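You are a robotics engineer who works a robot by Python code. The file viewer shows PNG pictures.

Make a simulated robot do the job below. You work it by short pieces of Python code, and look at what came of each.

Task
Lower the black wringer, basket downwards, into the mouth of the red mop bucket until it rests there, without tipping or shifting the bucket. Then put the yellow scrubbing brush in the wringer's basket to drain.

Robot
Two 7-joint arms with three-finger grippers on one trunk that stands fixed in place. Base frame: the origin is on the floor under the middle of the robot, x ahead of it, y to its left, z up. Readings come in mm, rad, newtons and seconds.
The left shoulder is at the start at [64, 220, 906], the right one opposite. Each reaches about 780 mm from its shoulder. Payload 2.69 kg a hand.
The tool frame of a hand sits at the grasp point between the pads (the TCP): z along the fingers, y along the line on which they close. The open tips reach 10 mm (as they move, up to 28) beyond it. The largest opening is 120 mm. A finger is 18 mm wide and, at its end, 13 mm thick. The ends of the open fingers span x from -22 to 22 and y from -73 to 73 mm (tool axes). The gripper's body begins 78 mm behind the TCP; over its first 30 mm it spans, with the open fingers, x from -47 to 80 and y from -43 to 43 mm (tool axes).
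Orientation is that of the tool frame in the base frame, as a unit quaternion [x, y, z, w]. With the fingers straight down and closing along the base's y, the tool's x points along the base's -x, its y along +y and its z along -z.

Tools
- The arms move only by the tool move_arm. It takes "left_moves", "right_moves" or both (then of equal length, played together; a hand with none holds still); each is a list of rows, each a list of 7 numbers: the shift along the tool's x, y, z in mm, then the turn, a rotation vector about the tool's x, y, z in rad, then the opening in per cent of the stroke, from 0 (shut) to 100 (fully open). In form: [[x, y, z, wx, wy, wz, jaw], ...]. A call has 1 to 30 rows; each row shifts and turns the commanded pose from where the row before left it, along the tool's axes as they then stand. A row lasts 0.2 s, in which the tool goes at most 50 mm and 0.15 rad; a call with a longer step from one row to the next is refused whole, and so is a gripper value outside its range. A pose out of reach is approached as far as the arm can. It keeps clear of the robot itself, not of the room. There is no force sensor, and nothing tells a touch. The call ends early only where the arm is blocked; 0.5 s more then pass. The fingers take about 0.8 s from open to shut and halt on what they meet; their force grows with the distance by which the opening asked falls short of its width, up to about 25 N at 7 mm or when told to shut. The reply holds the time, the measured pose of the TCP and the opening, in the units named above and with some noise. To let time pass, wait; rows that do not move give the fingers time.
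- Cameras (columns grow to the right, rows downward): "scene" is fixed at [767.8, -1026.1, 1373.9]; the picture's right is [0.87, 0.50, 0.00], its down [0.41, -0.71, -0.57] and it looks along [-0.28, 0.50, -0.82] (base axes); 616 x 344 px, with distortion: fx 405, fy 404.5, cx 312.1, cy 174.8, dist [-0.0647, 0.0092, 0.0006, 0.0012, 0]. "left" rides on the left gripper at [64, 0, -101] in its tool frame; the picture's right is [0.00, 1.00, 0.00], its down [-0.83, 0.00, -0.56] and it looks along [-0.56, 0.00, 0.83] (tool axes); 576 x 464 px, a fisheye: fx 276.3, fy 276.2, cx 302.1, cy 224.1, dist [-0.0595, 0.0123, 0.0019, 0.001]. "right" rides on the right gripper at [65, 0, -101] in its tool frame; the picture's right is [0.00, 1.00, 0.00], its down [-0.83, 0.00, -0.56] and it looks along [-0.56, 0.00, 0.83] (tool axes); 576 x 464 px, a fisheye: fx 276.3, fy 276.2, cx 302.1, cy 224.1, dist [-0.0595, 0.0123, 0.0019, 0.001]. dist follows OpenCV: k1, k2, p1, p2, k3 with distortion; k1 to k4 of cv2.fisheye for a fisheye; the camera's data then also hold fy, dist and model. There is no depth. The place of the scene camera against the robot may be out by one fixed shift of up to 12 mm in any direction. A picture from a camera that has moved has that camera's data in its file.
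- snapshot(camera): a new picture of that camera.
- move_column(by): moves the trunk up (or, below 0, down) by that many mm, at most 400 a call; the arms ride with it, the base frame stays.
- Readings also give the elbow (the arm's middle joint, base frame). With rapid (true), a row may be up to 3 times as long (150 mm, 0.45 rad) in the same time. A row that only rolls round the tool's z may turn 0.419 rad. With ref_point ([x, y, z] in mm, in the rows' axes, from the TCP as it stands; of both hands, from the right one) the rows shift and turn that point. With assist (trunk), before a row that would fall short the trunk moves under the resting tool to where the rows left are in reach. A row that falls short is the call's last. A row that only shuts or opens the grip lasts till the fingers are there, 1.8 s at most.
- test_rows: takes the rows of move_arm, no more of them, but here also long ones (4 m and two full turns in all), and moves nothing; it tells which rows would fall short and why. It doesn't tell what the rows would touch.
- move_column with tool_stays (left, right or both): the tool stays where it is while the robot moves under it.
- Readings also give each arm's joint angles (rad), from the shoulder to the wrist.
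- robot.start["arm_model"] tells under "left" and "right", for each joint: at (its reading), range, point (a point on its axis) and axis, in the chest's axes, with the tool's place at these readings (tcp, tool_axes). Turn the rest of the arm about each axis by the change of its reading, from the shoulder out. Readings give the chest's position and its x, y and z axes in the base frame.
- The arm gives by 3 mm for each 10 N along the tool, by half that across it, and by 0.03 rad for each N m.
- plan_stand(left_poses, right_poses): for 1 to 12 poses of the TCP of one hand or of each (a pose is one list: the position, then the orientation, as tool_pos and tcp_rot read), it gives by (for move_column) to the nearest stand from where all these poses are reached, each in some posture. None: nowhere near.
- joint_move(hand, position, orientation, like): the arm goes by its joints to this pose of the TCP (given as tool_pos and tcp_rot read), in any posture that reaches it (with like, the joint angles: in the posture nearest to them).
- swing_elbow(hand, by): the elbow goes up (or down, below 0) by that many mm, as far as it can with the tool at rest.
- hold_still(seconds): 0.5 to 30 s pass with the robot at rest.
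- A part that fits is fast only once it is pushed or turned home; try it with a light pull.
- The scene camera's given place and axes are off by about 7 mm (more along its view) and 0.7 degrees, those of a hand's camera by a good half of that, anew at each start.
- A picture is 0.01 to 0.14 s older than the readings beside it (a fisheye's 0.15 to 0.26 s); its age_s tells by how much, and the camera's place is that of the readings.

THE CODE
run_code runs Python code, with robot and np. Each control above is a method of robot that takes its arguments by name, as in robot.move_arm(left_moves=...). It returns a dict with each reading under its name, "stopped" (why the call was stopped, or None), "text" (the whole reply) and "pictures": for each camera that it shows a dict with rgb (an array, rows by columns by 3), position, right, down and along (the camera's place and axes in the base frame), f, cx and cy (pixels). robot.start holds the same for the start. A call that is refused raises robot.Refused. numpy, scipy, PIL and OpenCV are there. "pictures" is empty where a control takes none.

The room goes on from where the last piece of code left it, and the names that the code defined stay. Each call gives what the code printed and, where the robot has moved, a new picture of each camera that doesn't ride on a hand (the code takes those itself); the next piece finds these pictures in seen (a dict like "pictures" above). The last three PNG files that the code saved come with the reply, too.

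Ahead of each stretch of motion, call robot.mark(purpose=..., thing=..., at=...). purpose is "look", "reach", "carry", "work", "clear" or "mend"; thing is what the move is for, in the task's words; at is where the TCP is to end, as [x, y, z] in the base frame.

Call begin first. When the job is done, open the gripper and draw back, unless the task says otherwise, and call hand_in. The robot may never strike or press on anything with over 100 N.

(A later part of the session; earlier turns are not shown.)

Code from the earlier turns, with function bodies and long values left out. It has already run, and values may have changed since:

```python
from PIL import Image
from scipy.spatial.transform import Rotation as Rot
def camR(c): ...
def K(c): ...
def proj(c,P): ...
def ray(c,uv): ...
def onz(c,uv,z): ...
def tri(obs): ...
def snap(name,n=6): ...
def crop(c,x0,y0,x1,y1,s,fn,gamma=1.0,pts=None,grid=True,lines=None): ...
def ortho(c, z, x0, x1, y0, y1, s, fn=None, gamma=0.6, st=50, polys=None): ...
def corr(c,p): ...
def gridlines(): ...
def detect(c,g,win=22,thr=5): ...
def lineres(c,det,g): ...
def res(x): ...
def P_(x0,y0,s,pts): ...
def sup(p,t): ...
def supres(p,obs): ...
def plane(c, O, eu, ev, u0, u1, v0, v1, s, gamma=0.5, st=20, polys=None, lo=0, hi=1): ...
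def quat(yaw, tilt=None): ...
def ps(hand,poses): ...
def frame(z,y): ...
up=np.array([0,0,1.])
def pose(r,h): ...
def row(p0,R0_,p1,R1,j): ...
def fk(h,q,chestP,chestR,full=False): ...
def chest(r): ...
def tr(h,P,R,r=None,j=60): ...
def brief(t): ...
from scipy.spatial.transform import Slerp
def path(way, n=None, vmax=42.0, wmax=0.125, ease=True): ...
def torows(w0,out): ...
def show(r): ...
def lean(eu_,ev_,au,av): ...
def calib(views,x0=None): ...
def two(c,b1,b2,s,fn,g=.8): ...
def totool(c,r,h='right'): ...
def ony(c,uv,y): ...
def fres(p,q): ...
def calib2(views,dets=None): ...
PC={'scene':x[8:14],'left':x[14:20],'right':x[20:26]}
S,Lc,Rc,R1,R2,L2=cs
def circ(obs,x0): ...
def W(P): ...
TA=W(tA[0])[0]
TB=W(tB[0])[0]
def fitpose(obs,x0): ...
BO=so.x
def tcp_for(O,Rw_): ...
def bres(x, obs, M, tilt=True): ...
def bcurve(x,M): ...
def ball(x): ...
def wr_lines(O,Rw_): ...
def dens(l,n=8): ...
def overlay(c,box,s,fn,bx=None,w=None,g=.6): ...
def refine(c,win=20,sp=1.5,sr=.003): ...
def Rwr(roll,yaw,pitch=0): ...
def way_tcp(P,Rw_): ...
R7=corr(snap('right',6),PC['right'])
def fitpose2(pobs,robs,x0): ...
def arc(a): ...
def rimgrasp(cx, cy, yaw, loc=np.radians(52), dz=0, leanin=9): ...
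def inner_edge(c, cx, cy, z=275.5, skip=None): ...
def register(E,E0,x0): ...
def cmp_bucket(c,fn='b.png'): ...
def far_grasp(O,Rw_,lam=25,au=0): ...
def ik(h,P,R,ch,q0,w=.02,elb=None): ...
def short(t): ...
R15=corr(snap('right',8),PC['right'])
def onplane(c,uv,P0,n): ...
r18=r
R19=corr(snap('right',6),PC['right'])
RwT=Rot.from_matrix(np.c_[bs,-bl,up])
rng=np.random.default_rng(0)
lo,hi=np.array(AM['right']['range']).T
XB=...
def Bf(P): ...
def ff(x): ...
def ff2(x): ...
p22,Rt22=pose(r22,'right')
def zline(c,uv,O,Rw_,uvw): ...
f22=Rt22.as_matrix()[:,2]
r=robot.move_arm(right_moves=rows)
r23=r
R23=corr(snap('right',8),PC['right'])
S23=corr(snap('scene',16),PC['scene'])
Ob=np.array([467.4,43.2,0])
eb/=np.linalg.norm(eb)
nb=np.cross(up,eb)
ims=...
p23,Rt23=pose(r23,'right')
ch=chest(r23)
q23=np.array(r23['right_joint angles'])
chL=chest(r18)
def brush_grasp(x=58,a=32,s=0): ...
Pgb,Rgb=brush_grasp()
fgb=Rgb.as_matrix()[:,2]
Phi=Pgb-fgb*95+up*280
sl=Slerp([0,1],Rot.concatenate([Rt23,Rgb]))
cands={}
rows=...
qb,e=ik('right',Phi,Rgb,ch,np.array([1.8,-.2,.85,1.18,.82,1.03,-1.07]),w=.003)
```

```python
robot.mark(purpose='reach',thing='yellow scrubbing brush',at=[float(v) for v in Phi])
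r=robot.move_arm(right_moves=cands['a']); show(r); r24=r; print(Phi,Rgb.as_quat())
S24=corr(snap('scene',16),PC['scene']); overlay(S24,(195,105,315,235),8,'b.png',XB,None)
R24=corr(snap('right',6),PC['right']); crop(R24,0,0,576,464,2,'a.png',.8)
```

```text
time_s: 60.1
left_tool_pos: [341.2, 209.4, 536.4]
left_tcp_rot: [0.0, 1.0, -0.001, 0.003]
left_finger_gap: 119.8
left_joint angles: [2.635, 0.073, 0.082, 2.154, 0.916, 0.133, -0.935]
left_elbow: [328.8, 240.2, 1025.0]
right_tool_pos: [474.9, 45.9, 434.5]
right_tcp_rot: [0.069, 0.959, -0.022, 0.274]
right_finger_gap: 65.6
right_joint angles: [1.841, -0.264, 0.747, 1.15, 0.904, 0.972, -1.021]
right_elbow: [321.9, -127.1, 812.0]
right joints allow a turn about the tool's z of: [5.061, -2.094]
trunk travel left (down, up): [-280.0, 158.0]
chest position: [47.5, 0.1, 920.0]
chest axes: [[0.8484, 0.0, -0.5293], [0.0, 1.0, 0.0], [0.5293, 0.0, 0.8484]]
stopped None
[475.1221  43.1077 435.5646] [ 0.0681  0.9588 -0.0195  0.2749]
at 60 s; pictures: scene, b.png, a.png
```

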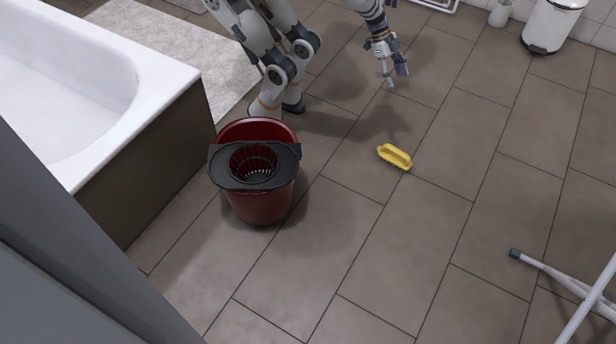

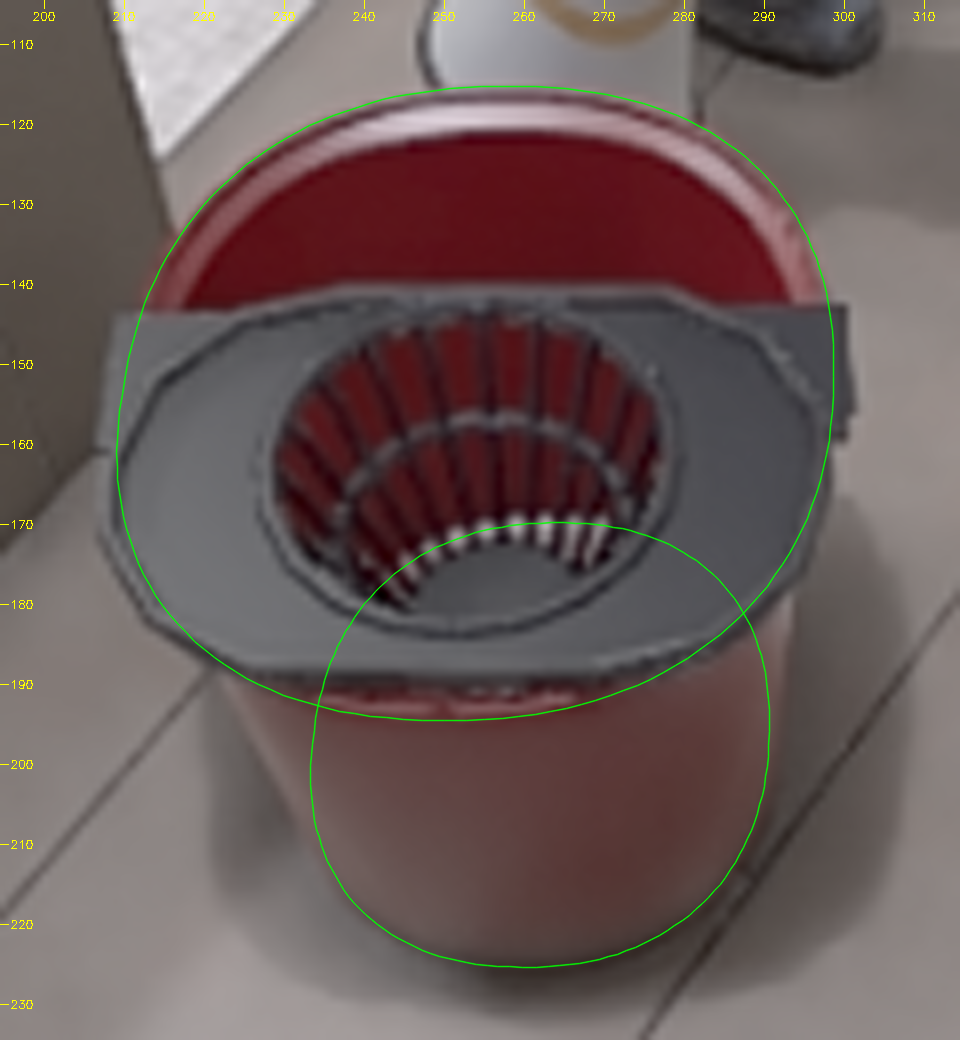

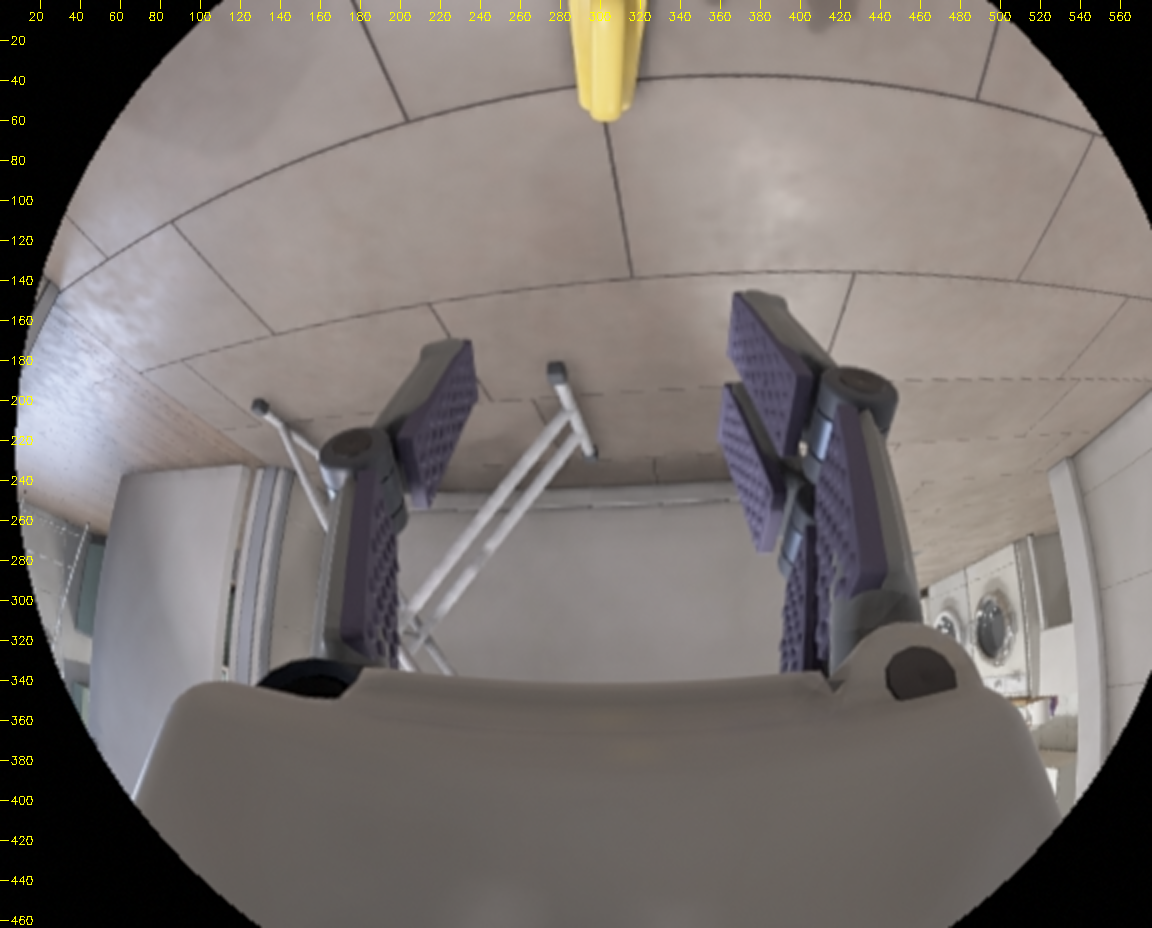

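```python
robot.mark(purpose='reach',thing='yellow scrubbing brush',at=[475.,45.,157.])
r=robot.move_column(by=-278); show(r); r25=r
R25=corr(snap('right',8),PC['right']); L25=corr(snap('left',6),PC['left'])
crop(R25,0,0,576,464,2,'a.png',.9)
Image.fromarray(np.vstack([plane(c,Ob+up*z,eb,nb,-20,180,-50,50,4,gamma=1) for c,z in ((R25,30),(R25,76))])).save('b.png')
```

```text
time_s: 63.9
left_tool_pos: [341.3, 209.1, 259.0]
left_tcp_rot: [0.001, 1.0, -0.001, 0.0]
left_finger_gap: 119.8
left_joint angles: [2.873, 0.108, 0.099, 2.379, 0.398, 0.361, -0.426]
left_elbow: [401.8, 250.2, 741.5]
right_tool_pos: [475.4, 45.4, 156.2]
right_tcp_rot: [0.067, 0.959, -0.018, 0.275]
right_finger_gap: 65.6
right_joint angles: [2.171, -0.333, 0.639, 1.395, 0.864, 1.056, -0.724]
right_elbow: [388.4, -113.8, 552.9]
trunk travel left (down, up): [-2.0, 436.0]
chest position: [116.5, 0.8, 648.9]
chest axes: [[0.6739, 0.0, -0.7389], [0.0, 1.0, 0.0], [0.7389, 0.0, 0.6739]]
stopped None
at 64 s; pictures: scene, a.png, b.png
```

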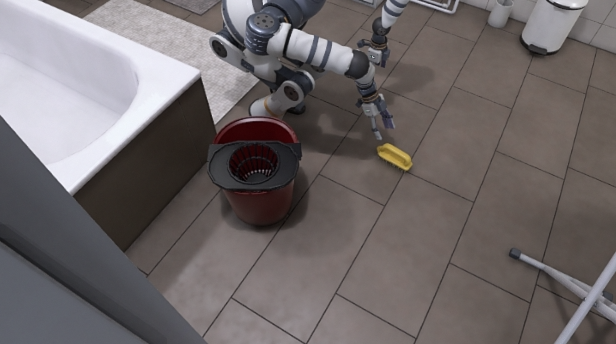

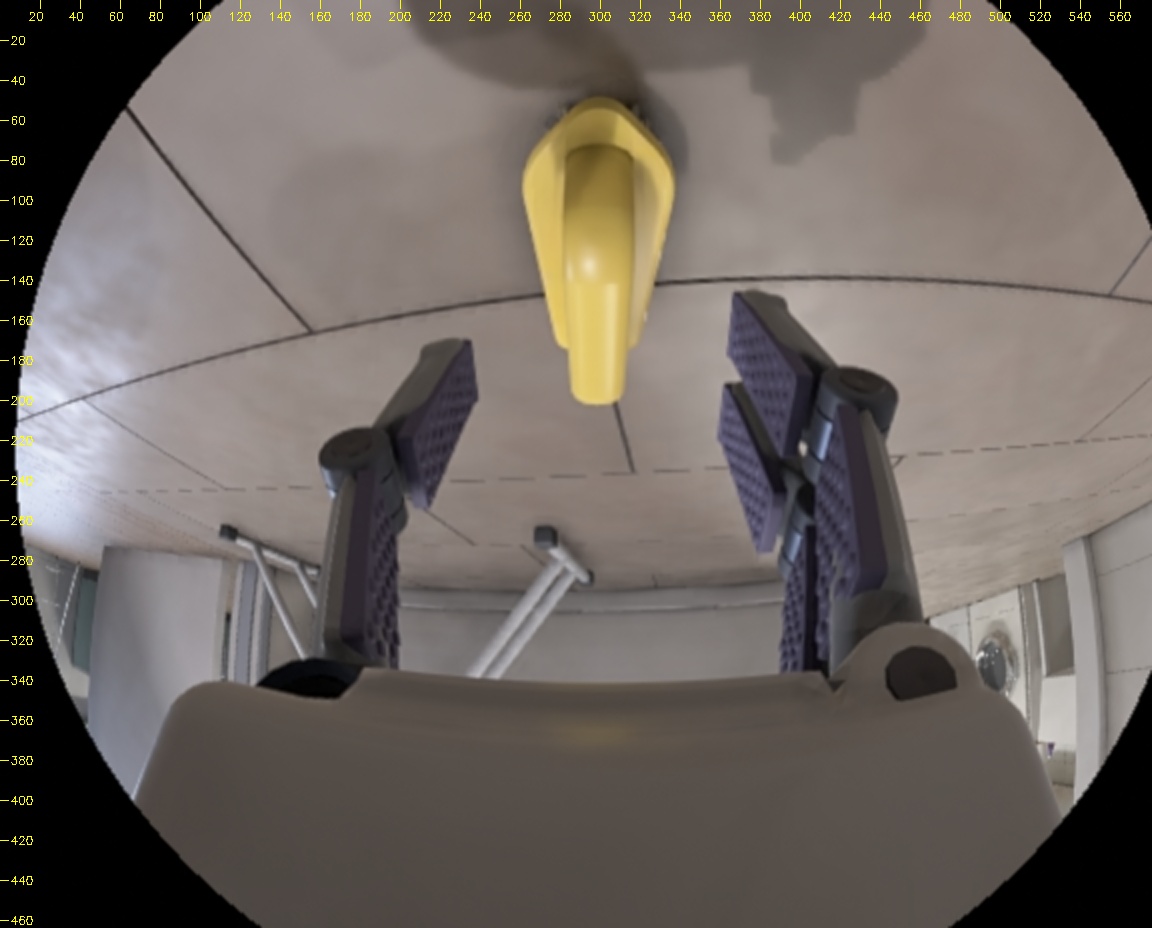

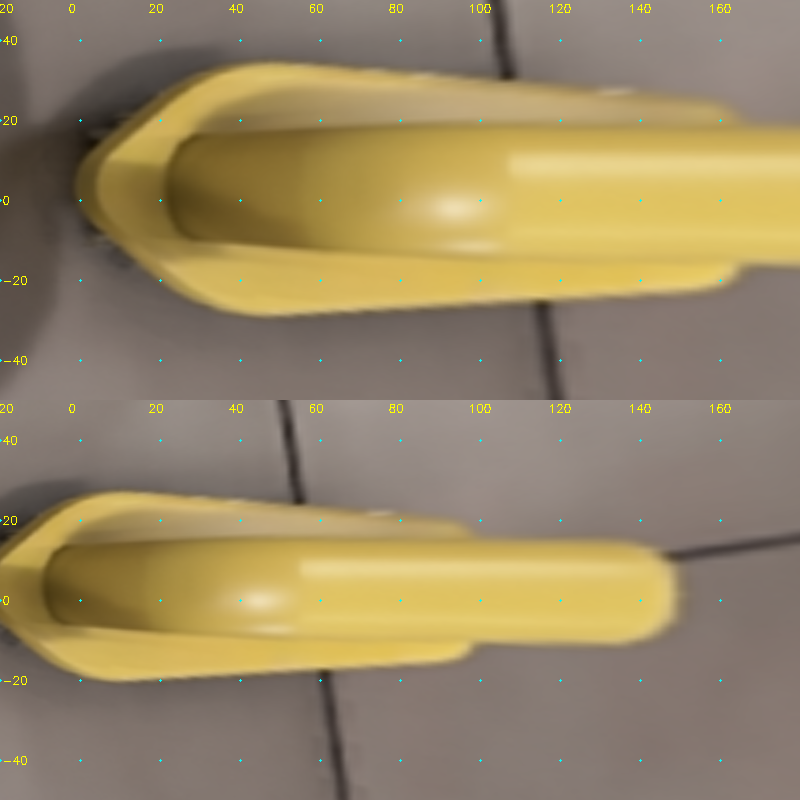

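```python
ringR=P_(0,0,2,[(425,97),(380,100),(330,130),(293,180),(273,245),(280,320),(312,385),(480,118),(535,165),(565,215),(490,470),(535,452),(565,420)])
midR=P_(0,0,2,[(460,142),(410,158),(382,195),(372,240),(380,290),(403,335),(510,372),(545,362)])
ringS=P_(195,105,8,[(265,460),(290,375),(370,322),(480,305),(590,322),(655,380),(675,460),(640,555),(560,612),(450,630),(345,600),(285,540)])
sA,sB=P_(195,105,8,[(115,312),(850,304)])
OwF,RwF=fitpose2([(S24,np.array([TA,TB]),np.array([sA,sB]),.6)],[(R23,(84,120),ringR,2),(R23,(64.5,58),midR,2),(S24,(84,120),ringS,.8)],np.r_[207,-437,182,RwT.as_rotvec()])
print(OwF,np.degrees(RwF.as_euler('xyz')),Bf(OwF))
# brush points in its own frame (x from tip, z from bristle ends)
bp=[]
for x in np.arange(10,159,6):
    hw=np.interp(x,[0,36,158],[3,32,23])
    for z in(0,22,35): bp+=[(x,hw*s*(.95 if z==0 else 1),z) for s in(-1,1)]
bp+=[(0,0,30),(163,20,28),(163,-20,28)]
for x,z in((154,40),(155,60),(150,74),(140,82),(125,85),(90,85),(50,85),(32,79),(23,66)): bp+=[(x,11,z),(x,-11,z)]
bp=np.array(bp,float)
def clear(Pw):
    Q=RwF.inv().apply(Pw-OwF); rr=np.hypot(Q[:,0],Q[:,1]); wall=(39+.372*(np.minimum(Q[:,2],113)-3)-rr)*.937
    wall=np.where(Q[:,2]>121,np.hypot(np.maximum(wall,0),Q[:,2]-121),wall)
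    return wall.min(),(Q[:,2]-4).min()
def brush_pose(az,slant,off,zlow):
    d=np.array([np.cos(az),np.sin(az),0]); Rb_=Rot.from_euler('z',az)*Rot.from_euler('y',slant)
    return OwF+d*off+up*zlow-Rb_.apply([157,0,0]),Rb_
for s in(55,60,65,70,75):
    best=max(((clear(Rb_.apply(bp)+O_)[0],off) for off in np.arange(-35,10) for O_,Rb_ in[brush_pose(0,np.radians(s),off,10)]))
    print(s,best)
```

```text
res [ 0.8  1.1  0.9 -0.3 -0.7 -0.3  1.2  1.6  0.6 -0.2 -0.2 -0.2 -0.2  0.1 -0.8 -1.5 -1.4  1.6 -0.2 -0.5 -0.7 -0.9 -1.7  0.2 -0.3 -0.5 -2.1 -0.6  1.2
  0.5  0.7  0.4 -1.3 -1.7 -1.3 -0.7 -0.2]
[ 210.2416 -436.5669  182.564 ] [-1.0746 -0.3606 31.8422] [[  5.0346  53.7865 182.564 ]]
55 (np.float64(0.6601244165564715), np.int64(-1))
60 (np.float64(3.377963688714085), np.int64(-9))
65 (np.float64(5.680699662024082), np.int64(-17))
70 (np.float64(8.035633193266474), np.int64(-25))
75 (np.float64(5.966266284775561), np.int64(-28))
at 64 s; pictures: none, as the robot has not moved
```

```python
p25,Rt25=pose(r25,'right')
Rbr=Rot.from_matrix(np.c_[eb,nb,up]); Obr=Ob+nb*2.3
Pgb=Obr+eb*60+up*74; Rgb=Rbr*frame([np.sin(np.radians(34)),0,-np.cos(np.radians(34))],[0,1,0]); fgb=Rgb.as_matrix()[:,2]
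OinB=Rgb.inv().apply(Obr-Pgb); RinB=Rgb.inv()*Rbr
def tcpB(O,Rb_):
    Rt=Rb_*RinB.inv(); return O-Rt.apply(OinB),Rt
appr,_=path([(p25,Rt25,55),(Pgb,Rgb,42)],vmax=28)
def carry(az,p0,R0_,vm=40,wm=.125):
    az=np.radians(az); sl=np.radians(68)
    fin=tcpB(*brush_pose(az,sl,-22,10)); mid=tcpB(*brush_pose(az,sl,-25,75)); pre=tcpB(*brush_pose(az,sl,-24,170))
    s_=Slerp([0,1],Rot.concatenate([R0_,pre[1]]))
    way=[(p0,R0_,0),(p0+[-5,-15,70],s_(.03),0),(np.array([470,-200,330.]),s_(.42),0),(np.array([375,-365,462.]),s_(.8),0),(*pre,0)]
    rows,out=path(way,vmax=vm,wmax=wm)
    return rows,out,pre,mid,fin
for az in(-40,-8,25,55,85):
    rows,out,pre,mid,fin=carry(az,Pgb,Rgb)
    full=[row(p25,Rt25,Pgb,Rgb,42)]+rows+torows(pre,[(*mid,0),(*fin,0)])
    print(az,len(rows),np.round(fin[0]),short(robot.test_rows(right_moves=full)['text']))
```

```text
-40 21 [ 218. -443.  310.] every row is in reach
-8 21 [ 220. -438.  310.] row 19, 20, 21, 22, 23 (row 19: joint 1, 6 at its end (1 is at the shoulder); short by 19.0 mm and 0.017 rad; another posture of the arm reaches the l
25 21 [ 220. -432.  310.] row 19, 20, 21, 22, 23 (row 19: joint 1, 6 at its end (1 is at the shoulder); short by 29.0 mm and 0.052 rad; another posture of the arm reaches the l
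55 21 [ 216. -428.  310.] row 19, 20, 21, 22, 23, 24 (row 19: joint 1, 6, 7 at its end (1 is at the shoulder); short by 39.0 mm and 0.07 rad; another posture of the arm reaches
85 21 [ 211. -426.  310.] row 16, 17, 18, 19, 20, 21, 22, 23, 24 (row 16: joint 7 at its end (1 is at the shoulder); short by 31.0 mm and 0.105 rad; the last pose is in reach w
at 64 s; pictures: scene
```

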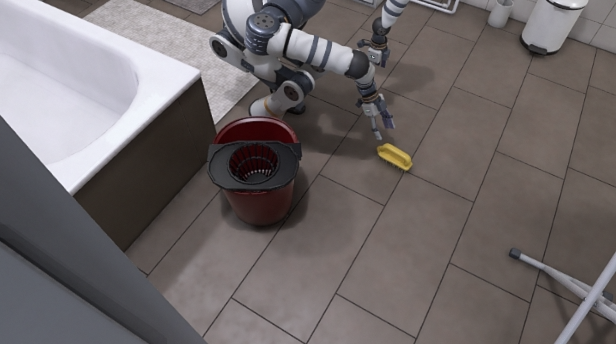

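```python
robot.mark(purpose='reach',thing='yellow scrubbing brush',at=[float(v) for v in Pgb])
r=robot.move_arm(right_moves=appr+[[0,0,0,0,0,0,0]]); show(r); r26=r; print(Pgb)
R26=corr(snap('right',8),PC['right']); crop(R26,0,0,576,464,2,'a.png',.9)
S26=corr(snap('scene',8),PC['scene']); crop(S26,355,115,430,185,12,'b.png',.8)
p26,Rt26=pose(r26,'right')
for az in(-40,-50,-60):
    rows,out,pre,mid,fin=carry(az,p26,Rt26)
    print(az,len(rows),short(robot.test_rows(right_moves=rows+torows(pre,[(*mid,0),(*fin,0)]))['text']))
```

```text
time_s: 66.4
left_tool_pos: [341.3, 209.1, 258.7]
left_tcp_rot: [0.001, 1.0, -0.001, 0.0]
left_finger_gap: 119.8
left_joint angles: [2.869, 0.108, 0.099, 2.377, 0.398, 0.363, -0.426]
left_elbow: [401.8, 250.2, 741.5]
right_tool_pos: [527.5, 38.6, 75.6]
right_tcp_rot: [0.065, 0.953, -0.022, 0.294]
right_finger_gap: 25.1
right_joint angles: [1.772, -0.323, 0.698, 0.737, 0.728, 0.86, -1.063]
right_elbow: [333.5, -111.0, 456.3]
right joints allow a turn about the tool's z of: [4.712, -1.92]
trunk travel left (down, up): [-2.0, 436.0]
chest position: [116.5, 0.8, 649.3]
chest axes: [[0.6738, 0.0, -0.739], [0.0, 1.0, 0.0], [0.739, 0.0, 0.6738]]
stopped None
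[527.1228  36.9969  74.    ]
-40 21 every row is in reach
-50 21 every row is in reach
-60 21 every row is in reach
at 66 s; pictures: scene, a.png, b.png
```

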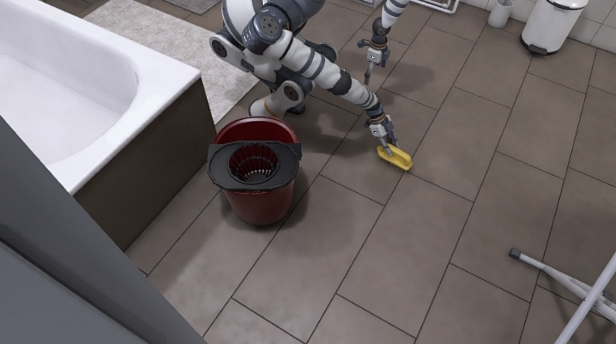

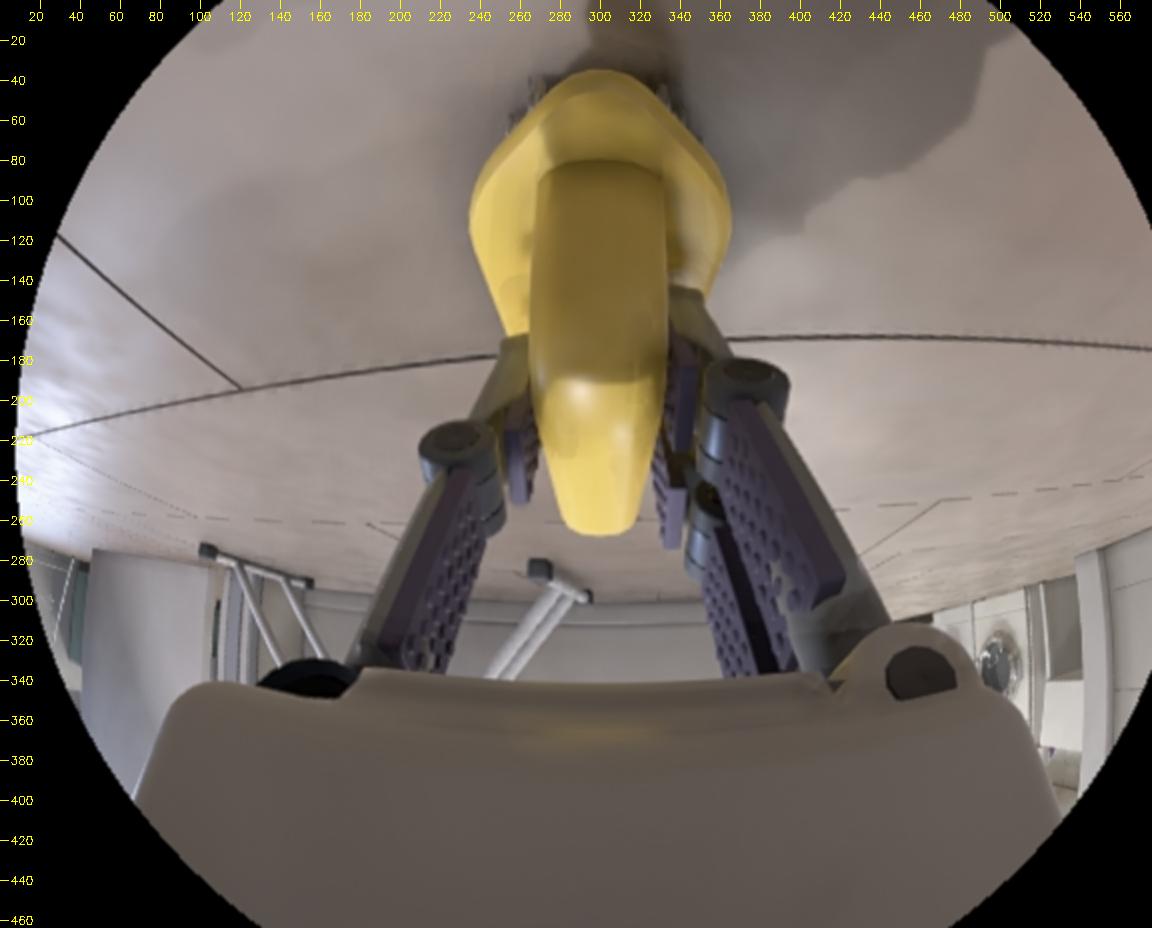

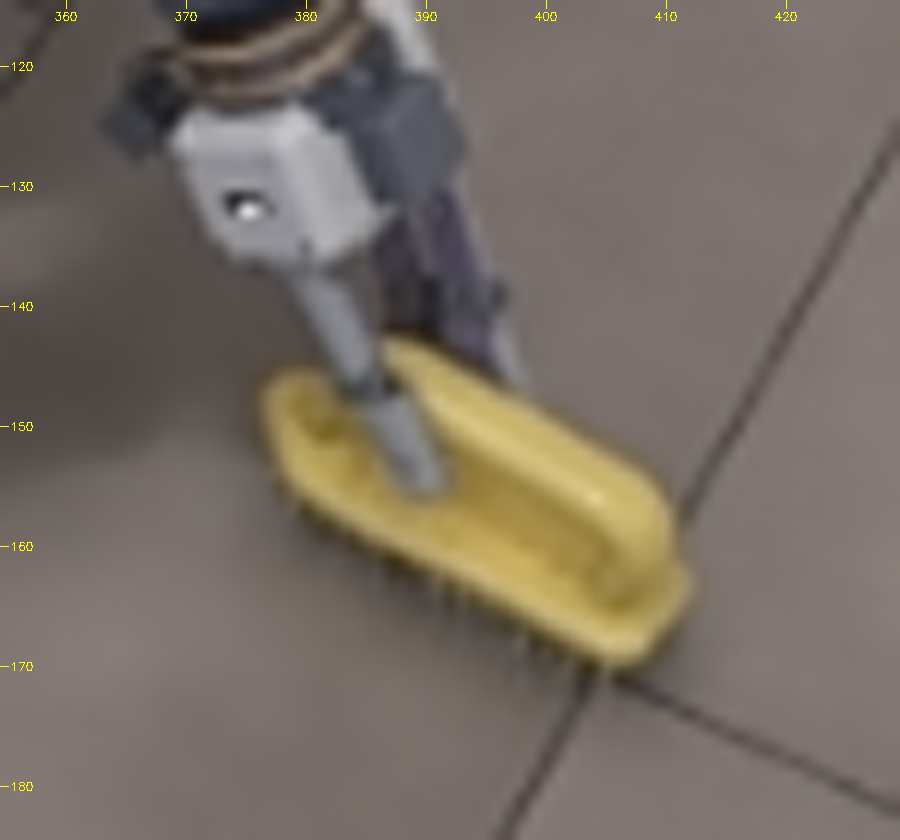

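```python
AZ=np.radians(-52); SL=np.radians(68)
fin=tcpB(*brush_pose(AZ,SL,-22,10)); pre=tcpB(*brush_pose(AZ,SL,-24,165))
s_=Slerp([0,1],Rot.concatenate([Rt26,pre[1]]))
way=[(p26,Rt26,0),(p26+[-4,-14,70],s_(.03),0),(np.array([485,-215,365.]),s_(.45),0),(np.array([390,-375,470.]),s_(.8),0),(*pre,0)]
rows,out=path(way,vmax=41,wmax=.125)
obst=np.vstack([dens(l,4) for l in wr_lines(OwF,RwF)]+[bcurve(XB,BO)])
for P,R,j in out:
    pts=(R*RinB).apply(bp)+P+R.apply(OinB)
    print(np.round(P),'brush',round(np.linalg.norm(pts[:,None]-obst[None],axis=2).min()),'tcp',round(np.linalg.norm(P-obst,axis=1).min()))
tx=robot.test_rows(right_moves=rows+torows(pre,[(*fin,0)]))['text']; print(len(rows),tx)
if tx.startswith('every'):
    robot.mark(purpose='carry',thing='yellow scrubbing brush',at=[float(v) for v in pre[0]])
    r=robot.move_arm(right_moves=rows); show(r); r27=r; print(pre[0],pre[1].as_quat())
    R27=corr(snap('right',8),PC['right']); S27=corr(snap('scene',12),PC['scene'])
    overlay(R27,(0,0,576,464),2,'a.png',None,(OwF,RwF),g=.8)
    p27,Rt27=pose(r27,'right'); crop(S27,195,85,325,215,8,'b.png',.6,pts=proj(S27,(Rt27*RinB).apply(bp)+p27+Rt27.apply(OinB)))
```

```text
[526.  36.  98.] brush 410 tcp 433
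[524.  28. 135.] brush 388 tcp 411
[522.  15. 167.] brush 366 tcp 390
[519.  -4. 197.] brush 339 tcp 365
[515. -29. 225.] brush 309 tcp 339
[512. -58. 252.] brush 277 tcp 311
[507. -91. 277.] brush 246 tcp 284
[ 503. -124.  301.] brush 217 tcp 259
[ 497. -158.  325.] brush 189 tcp 237
[ 491. -191.  347.] brush 163 tcp 220
[ 484. -220.  369.] brush 143 tcp 205
[ 473. -251.  393.] brush 128 tcp 193
[ 459. -283.  418.] brush 116 tcp 179
[ 441. -314.  441.] brush 99 tcp 171
[ 421. -343.  459.] brush 78 tcp 169
[ 399. -368.  469.] brush 55 tcp 166
[ 374. -386.  470.] brush 39 tcp 160
[ 344. -404.  470.] brush 42 tcp 158
[ 309. -419.  469.] brush 50 tcp 163
[ 269. -432.  468.] brush 52 tcp 168
[ 235. -440.  466.] brush 65 tcp 174
[ 215. -443.  465.] brush 72 tcp 179
22 every row is in reach
time_s: 71.3
left_tool_pos: [341.3, 209.0, 258.6]
left_tcp_rot: [0.001, 1.0, -0.001, 0.0]
left_finger_gap: 119.8
left_joint angles: [2.793, 0.113, 0.105, 2.314, 0.387, 0.374, -0.428]
left_elbow: [403.5, 249.3, 742.1]
right_tool_pos: [214.2, -442.6, 465.1]
right_tcp_rot: [0.422, 0.859, 0.128, -0.261]
right_finger_gap: 25.1
right_joint angles: [2.423, 2.026, 1.536, 1.96, 2.019, 1.943, -2.206]
right_elbow: [20.1, -495.1, 649.0]
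right joints allow a turn about the tool's z of: [5.934, -0.698]
trunk travel left (down, up): [-2.0, 436.0]
chest position: [111.5, 0.1, 668.6]
chest axes: [[0.6766, 0.0001, -0.7364], [0.0, 1.0, 0.0002], [0.7364, -0.0001, 0.6766]]
stopped None
[ 215.336  -443.0875  465.2218] [ 0.4192  0.8595  0.1282 -0.2628]
at 71 s; pictures: scene, a.png, b.png
```

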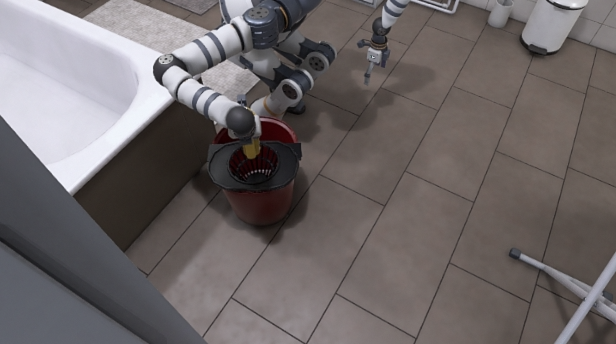

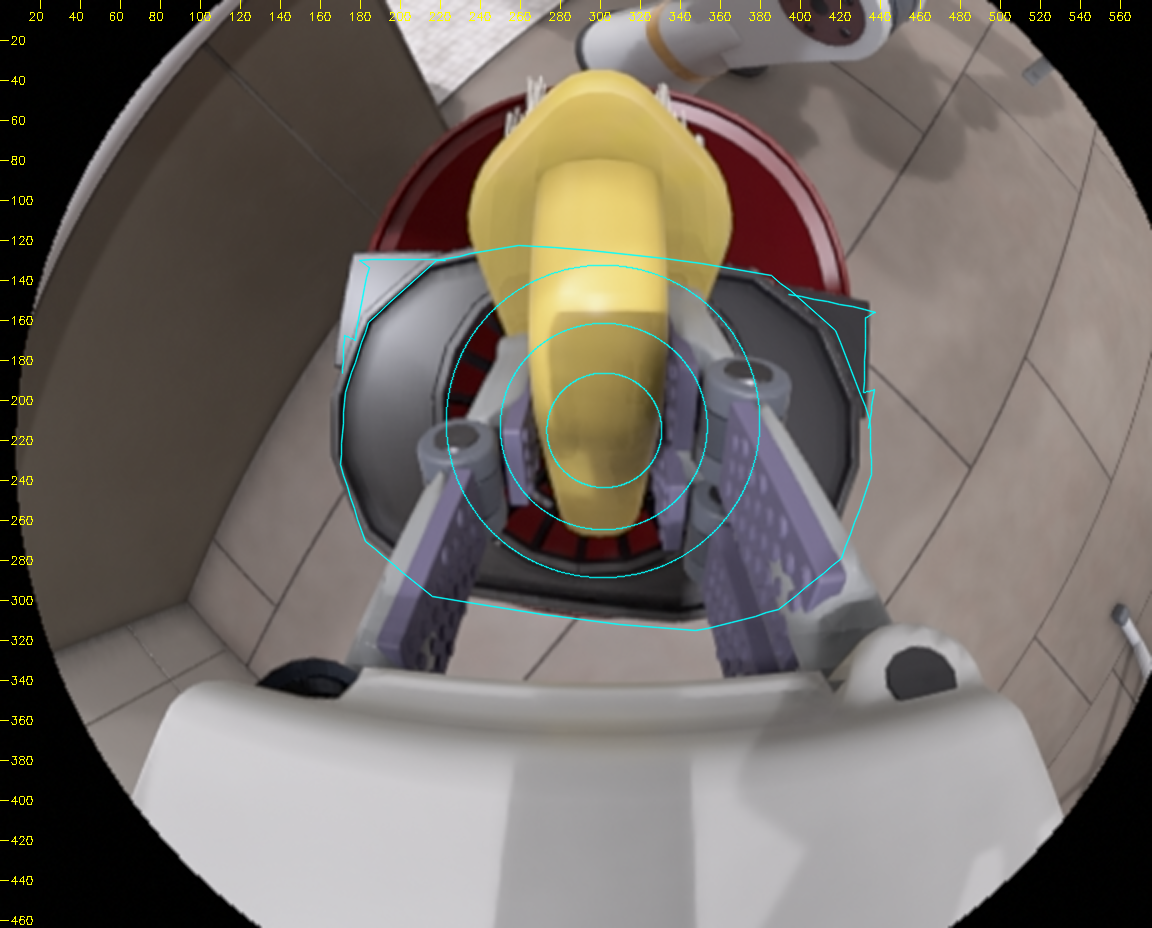

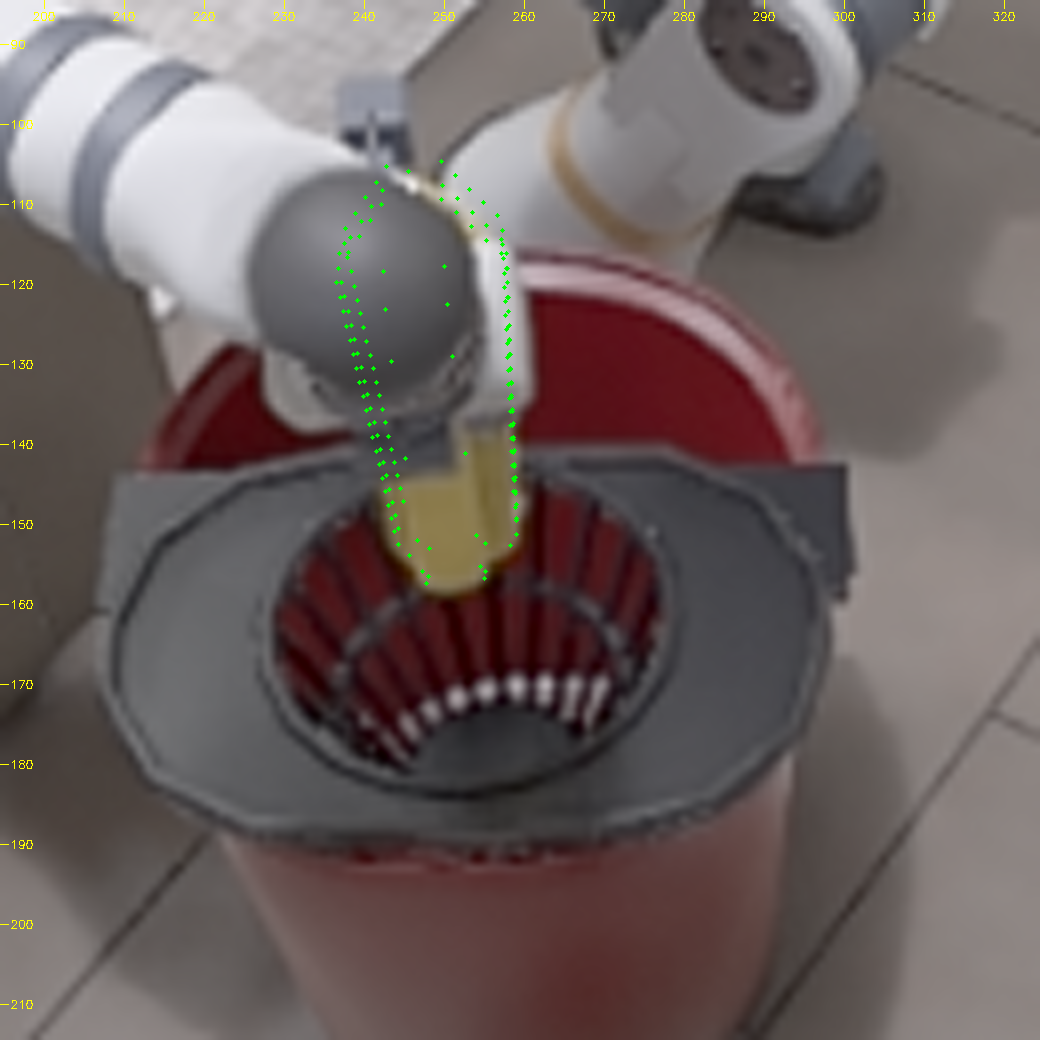

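```python
tA_,tB_=P_(0,0,2,[(354,254),(868,302)])
dA=onz(R27,[tA_],(OwF+RwF.apply(TA))[2])[0]-(OwF+RwF.apply(TA)); dB=onz(R27,[tB_],(OwF+RwF.apply(TB))[2])[0]-(OwF+RwF.apply(TB)); print(dA,dB)
d=(dA+dB)/2; OwF=OwF+np.r_[d[:2],0]*.85
fin=tcpB(*brush_pose(AZ,SL,-22,13)); mid=tcpB(*brush_pose(AZ,SL,-23,70))
rows,out=path([(p27,Rt27,0),(*mid,0),(*fin,0)],vmax=27)
print([np.round(clear((R*RinB).apply(bp)+P+R.apply(OinB)),1).tolist() for P,R,j in out])
tx=robot.test_rows(right_moves=rows)['text']; print(len(rows),tx)
if tx.startswith('every'):
    robot.mark(purpose='carry',thing='yellow scrubbing brush',at=[float(v) for v in fin[0]])
    r=robot.move_arm(right_moves=rows); show(r); r28=r; print(fin[0],fin[1].as_quat())
    R28=corr(snap('right',8),PC['right']); S28=corr(snap('scene',12),PC['scene'])
    overlay(R28,(0,0,576,464),2,'a.png',None,(OwF,RwF),g=.7)
    overlay(S28,(195,105,315,235),8,'b.png',XB,None)
```

```text
[-6.6476  0.9461  0.    ] [-7.2404  1.1159  0.    ]
[[56.7, 151.6], [46.7, 129.3], [36.3, 107.0], [29.3, 84.7], [25.5, 62.4], [18.1, 40.1], [11.9, 22.2], [8.3, 12.1]]
8 every row is in reach
time_s: 73.2
left_tool_pos: [341.3, 209.1, 258.7]
left_tcp_rot: [0.001, 1.0, -0.001, 0.0]
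left_finger_gap: 119.8
left_joint angles: [2.826, 0.112, 0.103, 2.34, 0.393, 0.37, -0.428]
left_elbow: [401.7, 251.3, 738.7]
right_tool_pos: [209.4, -445.3, 312.4]
right_tcp_rot: [0.418, 0.86, 0.126, -0.264]
right_finger_gap: 25.1
right_joint angles: [2.288, 1.881, 1.108, 1.82, 1.897, 1.44, -2.429]
right_elbow: [62.6, -505.4, 641.4]
right joints allow a turn about the tool's z of: [5.411, -0.524]
trunk travel left (down, up): [-24.0, 414.0]
chest position: [114.6, 1.0, 661.2]
chest axes: [[0.674, 0.0, -0.7387], [0.0, 1.0, 0.0001], [0.7387, -0.0001, 0.674]]
stopped None
[ 210.6649 -443.7871  313.2218] [ 0.4192  0.8595  0.1282 -0.2628]
at 73 s; pictures: scene, a.png, b.png
```

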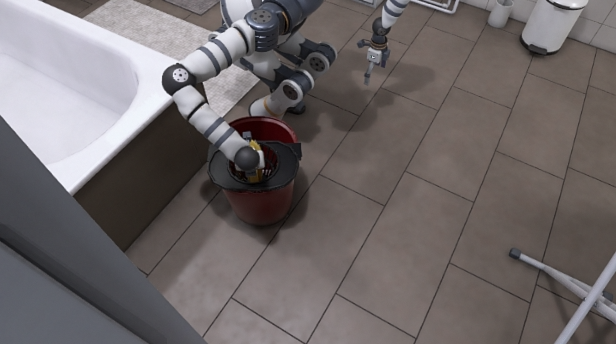

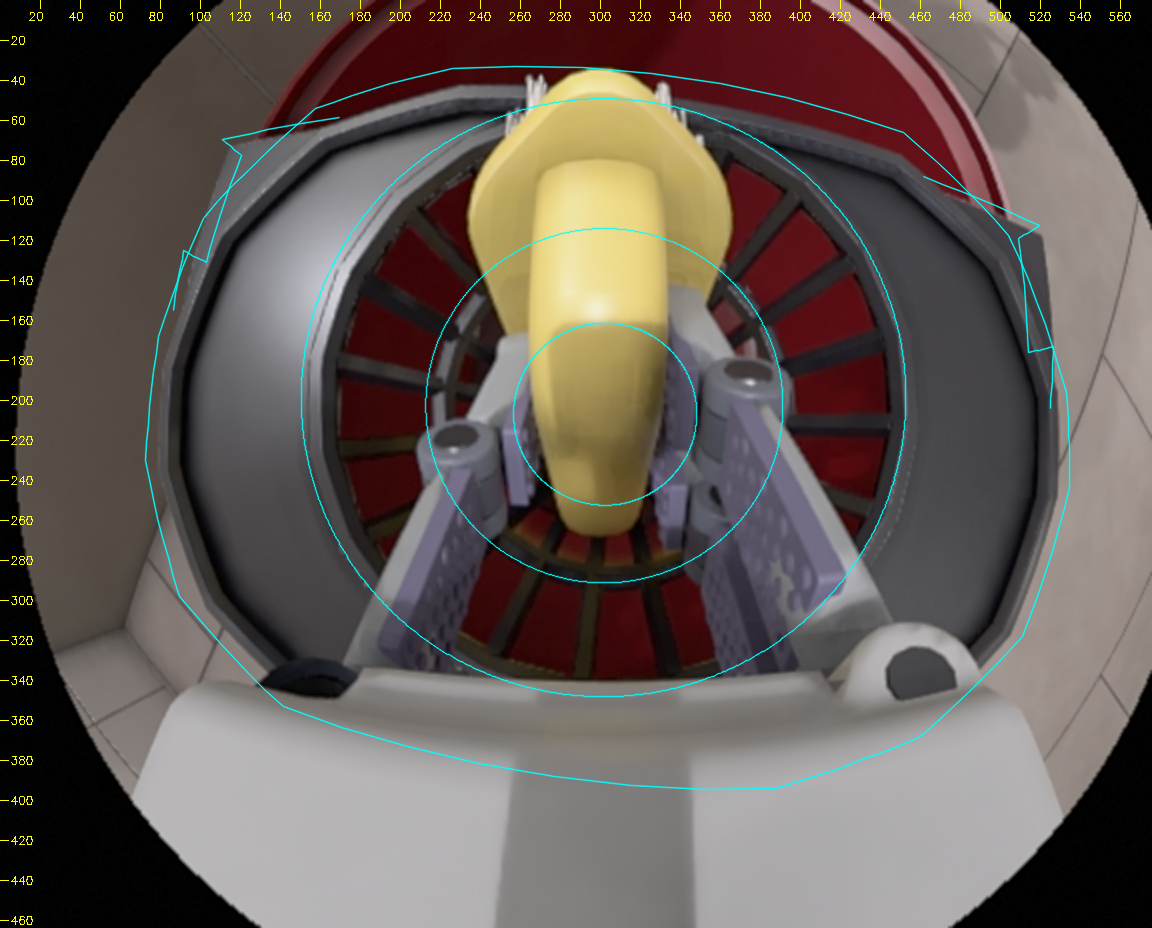

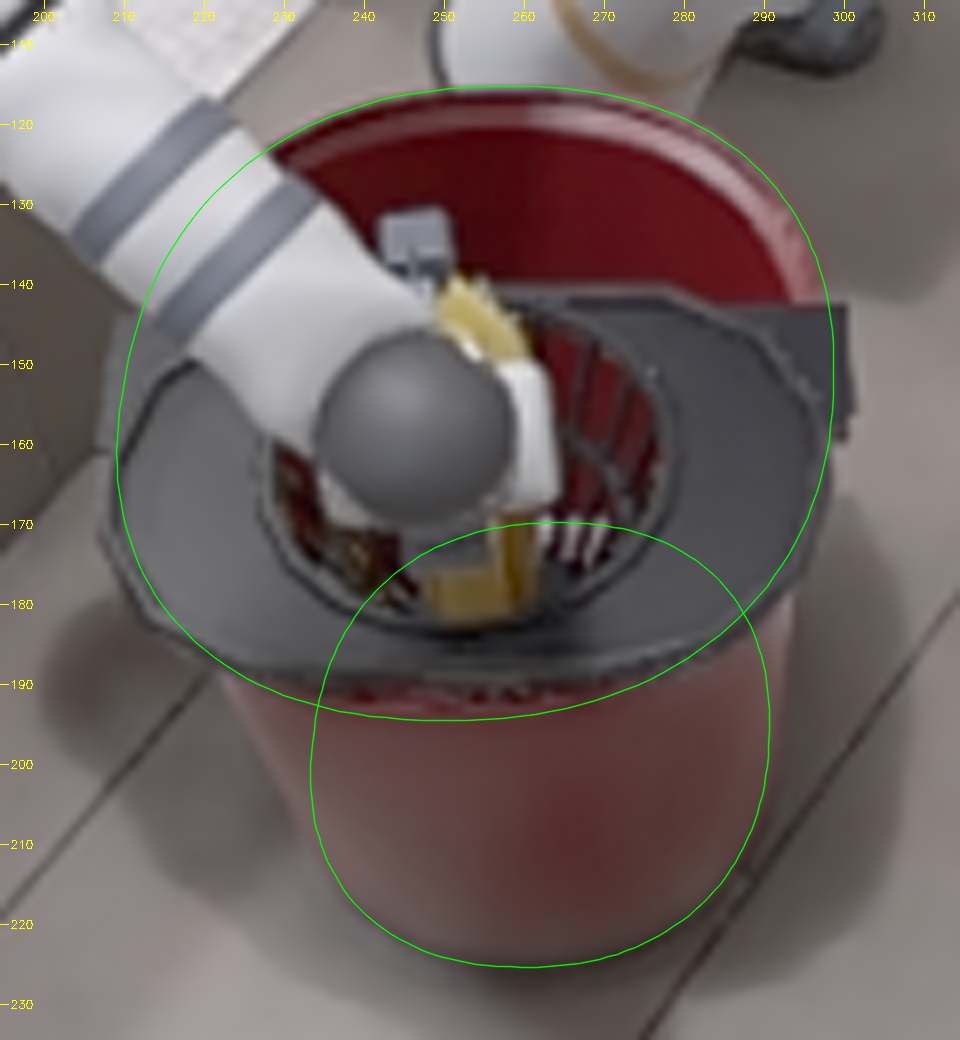

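```python
p28,Rt28=pose(r28,'right'); f28=Rt28.as_matrix()[:,2]
Pd=p28-up*12
down=torows((p28,Rt28),[(p28-up*7,Rt28,0),(Pd,Rt28,0)])
Pend=Pd-f28*125+up*45+np.array([35,10,0.])
back,_=path([(Pd,Rt28,50),(Pd-f28*60+up*4,Rt28,55),(Pend,Rot.from_rotvec(-Rt28.as_matrix()[:,1]*0)*Rt28,70)],vmax=34)
back=[[0,0,0,0,0,0,50]]+back
tx=robot.test_rows(right_moves=down+back)['text']; print(tx,Pend)
robot.mark(purpose='carry',thing='yellow scrubbing brush',at=[float(v) for v in Pd])
r=robot.move_arm(right_moves=down); print(r['right_tool_pos'],Pd,r['stopped']); r29=r
R29=corr(snap('right',6),PC['right']); crop(R29,0,0,576,464,2,'a.png',.7)
```

```text
every row is in reach [ 287.9975 -489.9837  449.0048]
[209.1, -444.4, 302.4] [ 209.4 -445.3  300.4] None
at 74 s; pictures: scene, a.png
```

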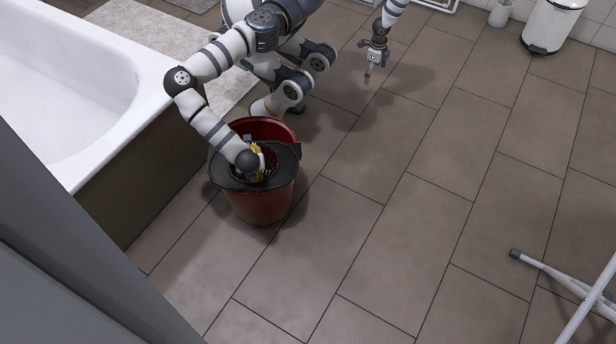

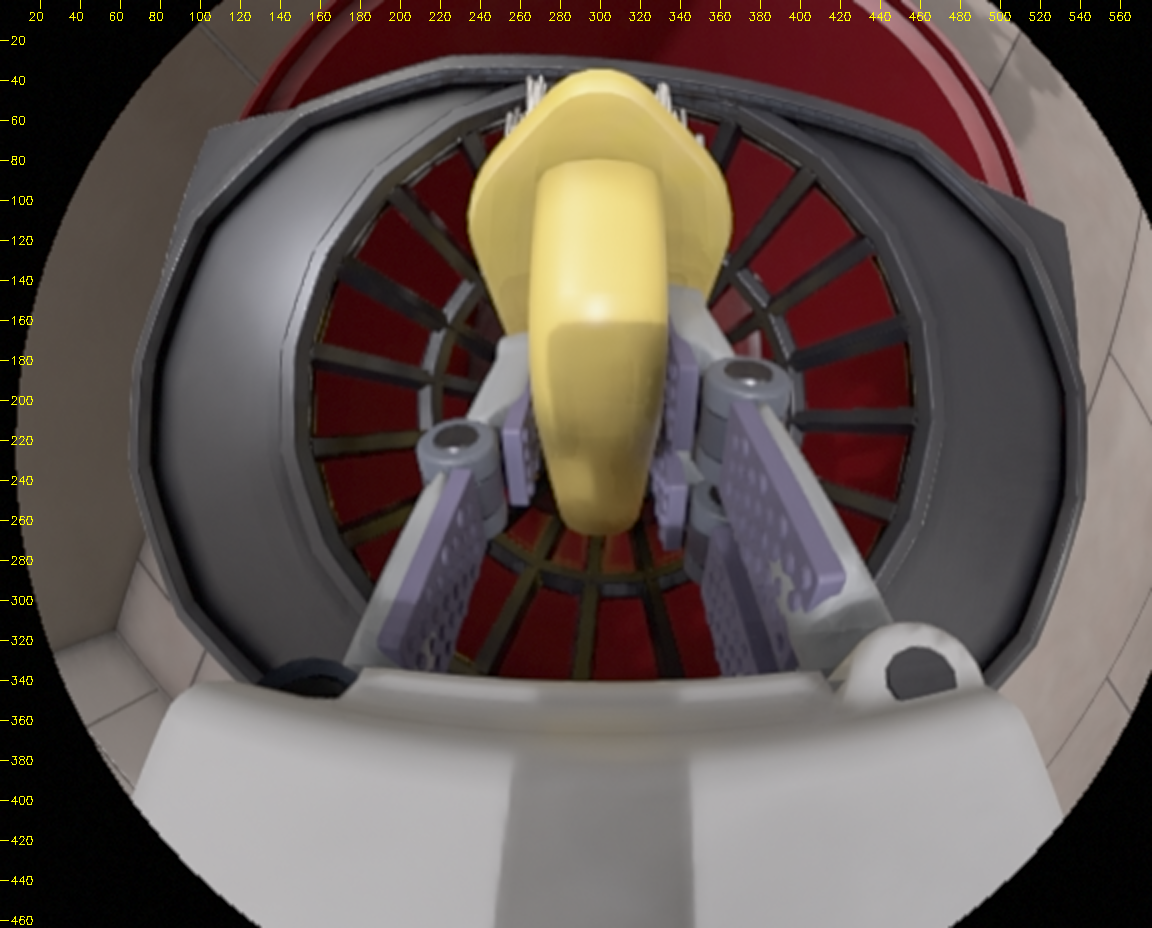

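```python
robot.mark(purpose='clear',thing='yellow scrubbing brush',at=[float(v) for v in Pend])
r=robot.move_arm(right_moves=back[:1]); print(r['right_tool_pos'],r['right_finger_gap'],r['stopped']); r30=r
R30=corr(snap('right',6),PC['right']); crop(R30,0,0,576,464,2,'a.png',.7)
```

```text
[208.8, -445.3, 301.3] 59.8 None
at 75 s; pictures: scene, a.png
```

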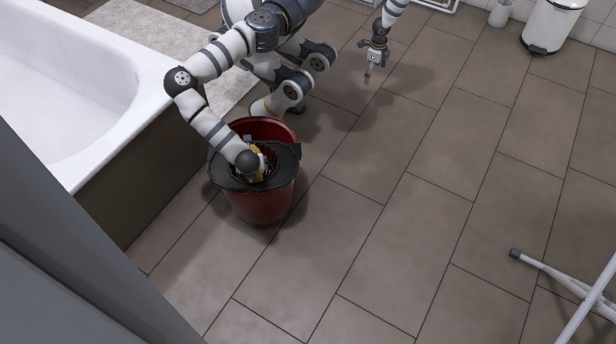

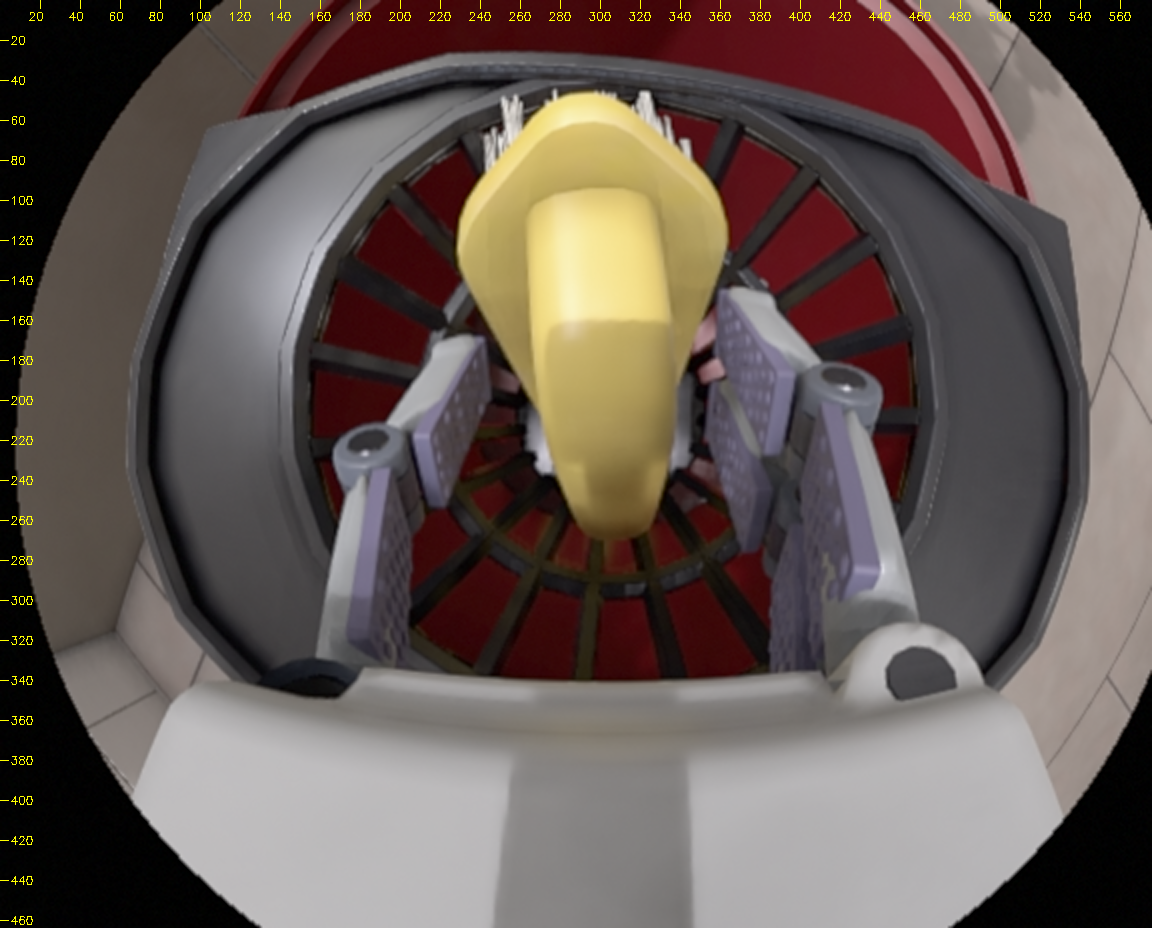

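```python
rows=[list(x) for x in back[1:]]
for x,j in zip(rows[-3:],(70,90,100)): x[6]=j
print([round(x[6]) for x in rows])
r=robot.move_arm(right_moves=rows); show(r); r31=r
R31=corr(snap('right',8),PC['right']); S31=corr(snap('scene',16),PC['scene'])
crop(R31,0,0,576,464,2,'a.png',.7)
xb=cmp_bucket(S31)
```

```text
[51, 54, 57, 61, 70, 90, 100]
time_s: 76.7
left_tool_pos: [341.3, 209.1, 258.7]
left_tcp_rot: [0.001, 1.0, -0.001, 0.0]
left_finger_gap: 119.8
left_joint angles: [2.852, 0.11, 0.101, 2.361, 0.396, 0.367, -0.426]
left_elbow: [400.8, 248.1, 741.0]
right_tool_pos: [286.6, -490.7, 446.9]
right_tcp_rot: [0.419, 0.858, 0.13, -0.266]
right_finger_gap: 120.1
right_joint angles: [2.482, 1.752, 1.48, 1.566, 1.979, 1.995, -2.328]
right_elbow: [104.9, -508.7, 634.7]
right joints allow a turn about the tool's z of: [5.236, -0.698]
trunk travel left (down, up): [-10.0, 428.0]
chest position: [114.6, -0.3, 655.1]
chest axes: [[0.6732, 0.0, -0.7394], [0.0, 1.0, 0.0], [0.7394, 0.0, 0.6732]]
stopped None
[ 179.9375 -392.2318    0.0595] 3.411732574310328 0.4424061397636433 shift [3.0841 0.2144]
at 77 s; pictures: scene, a.png, b.png
```

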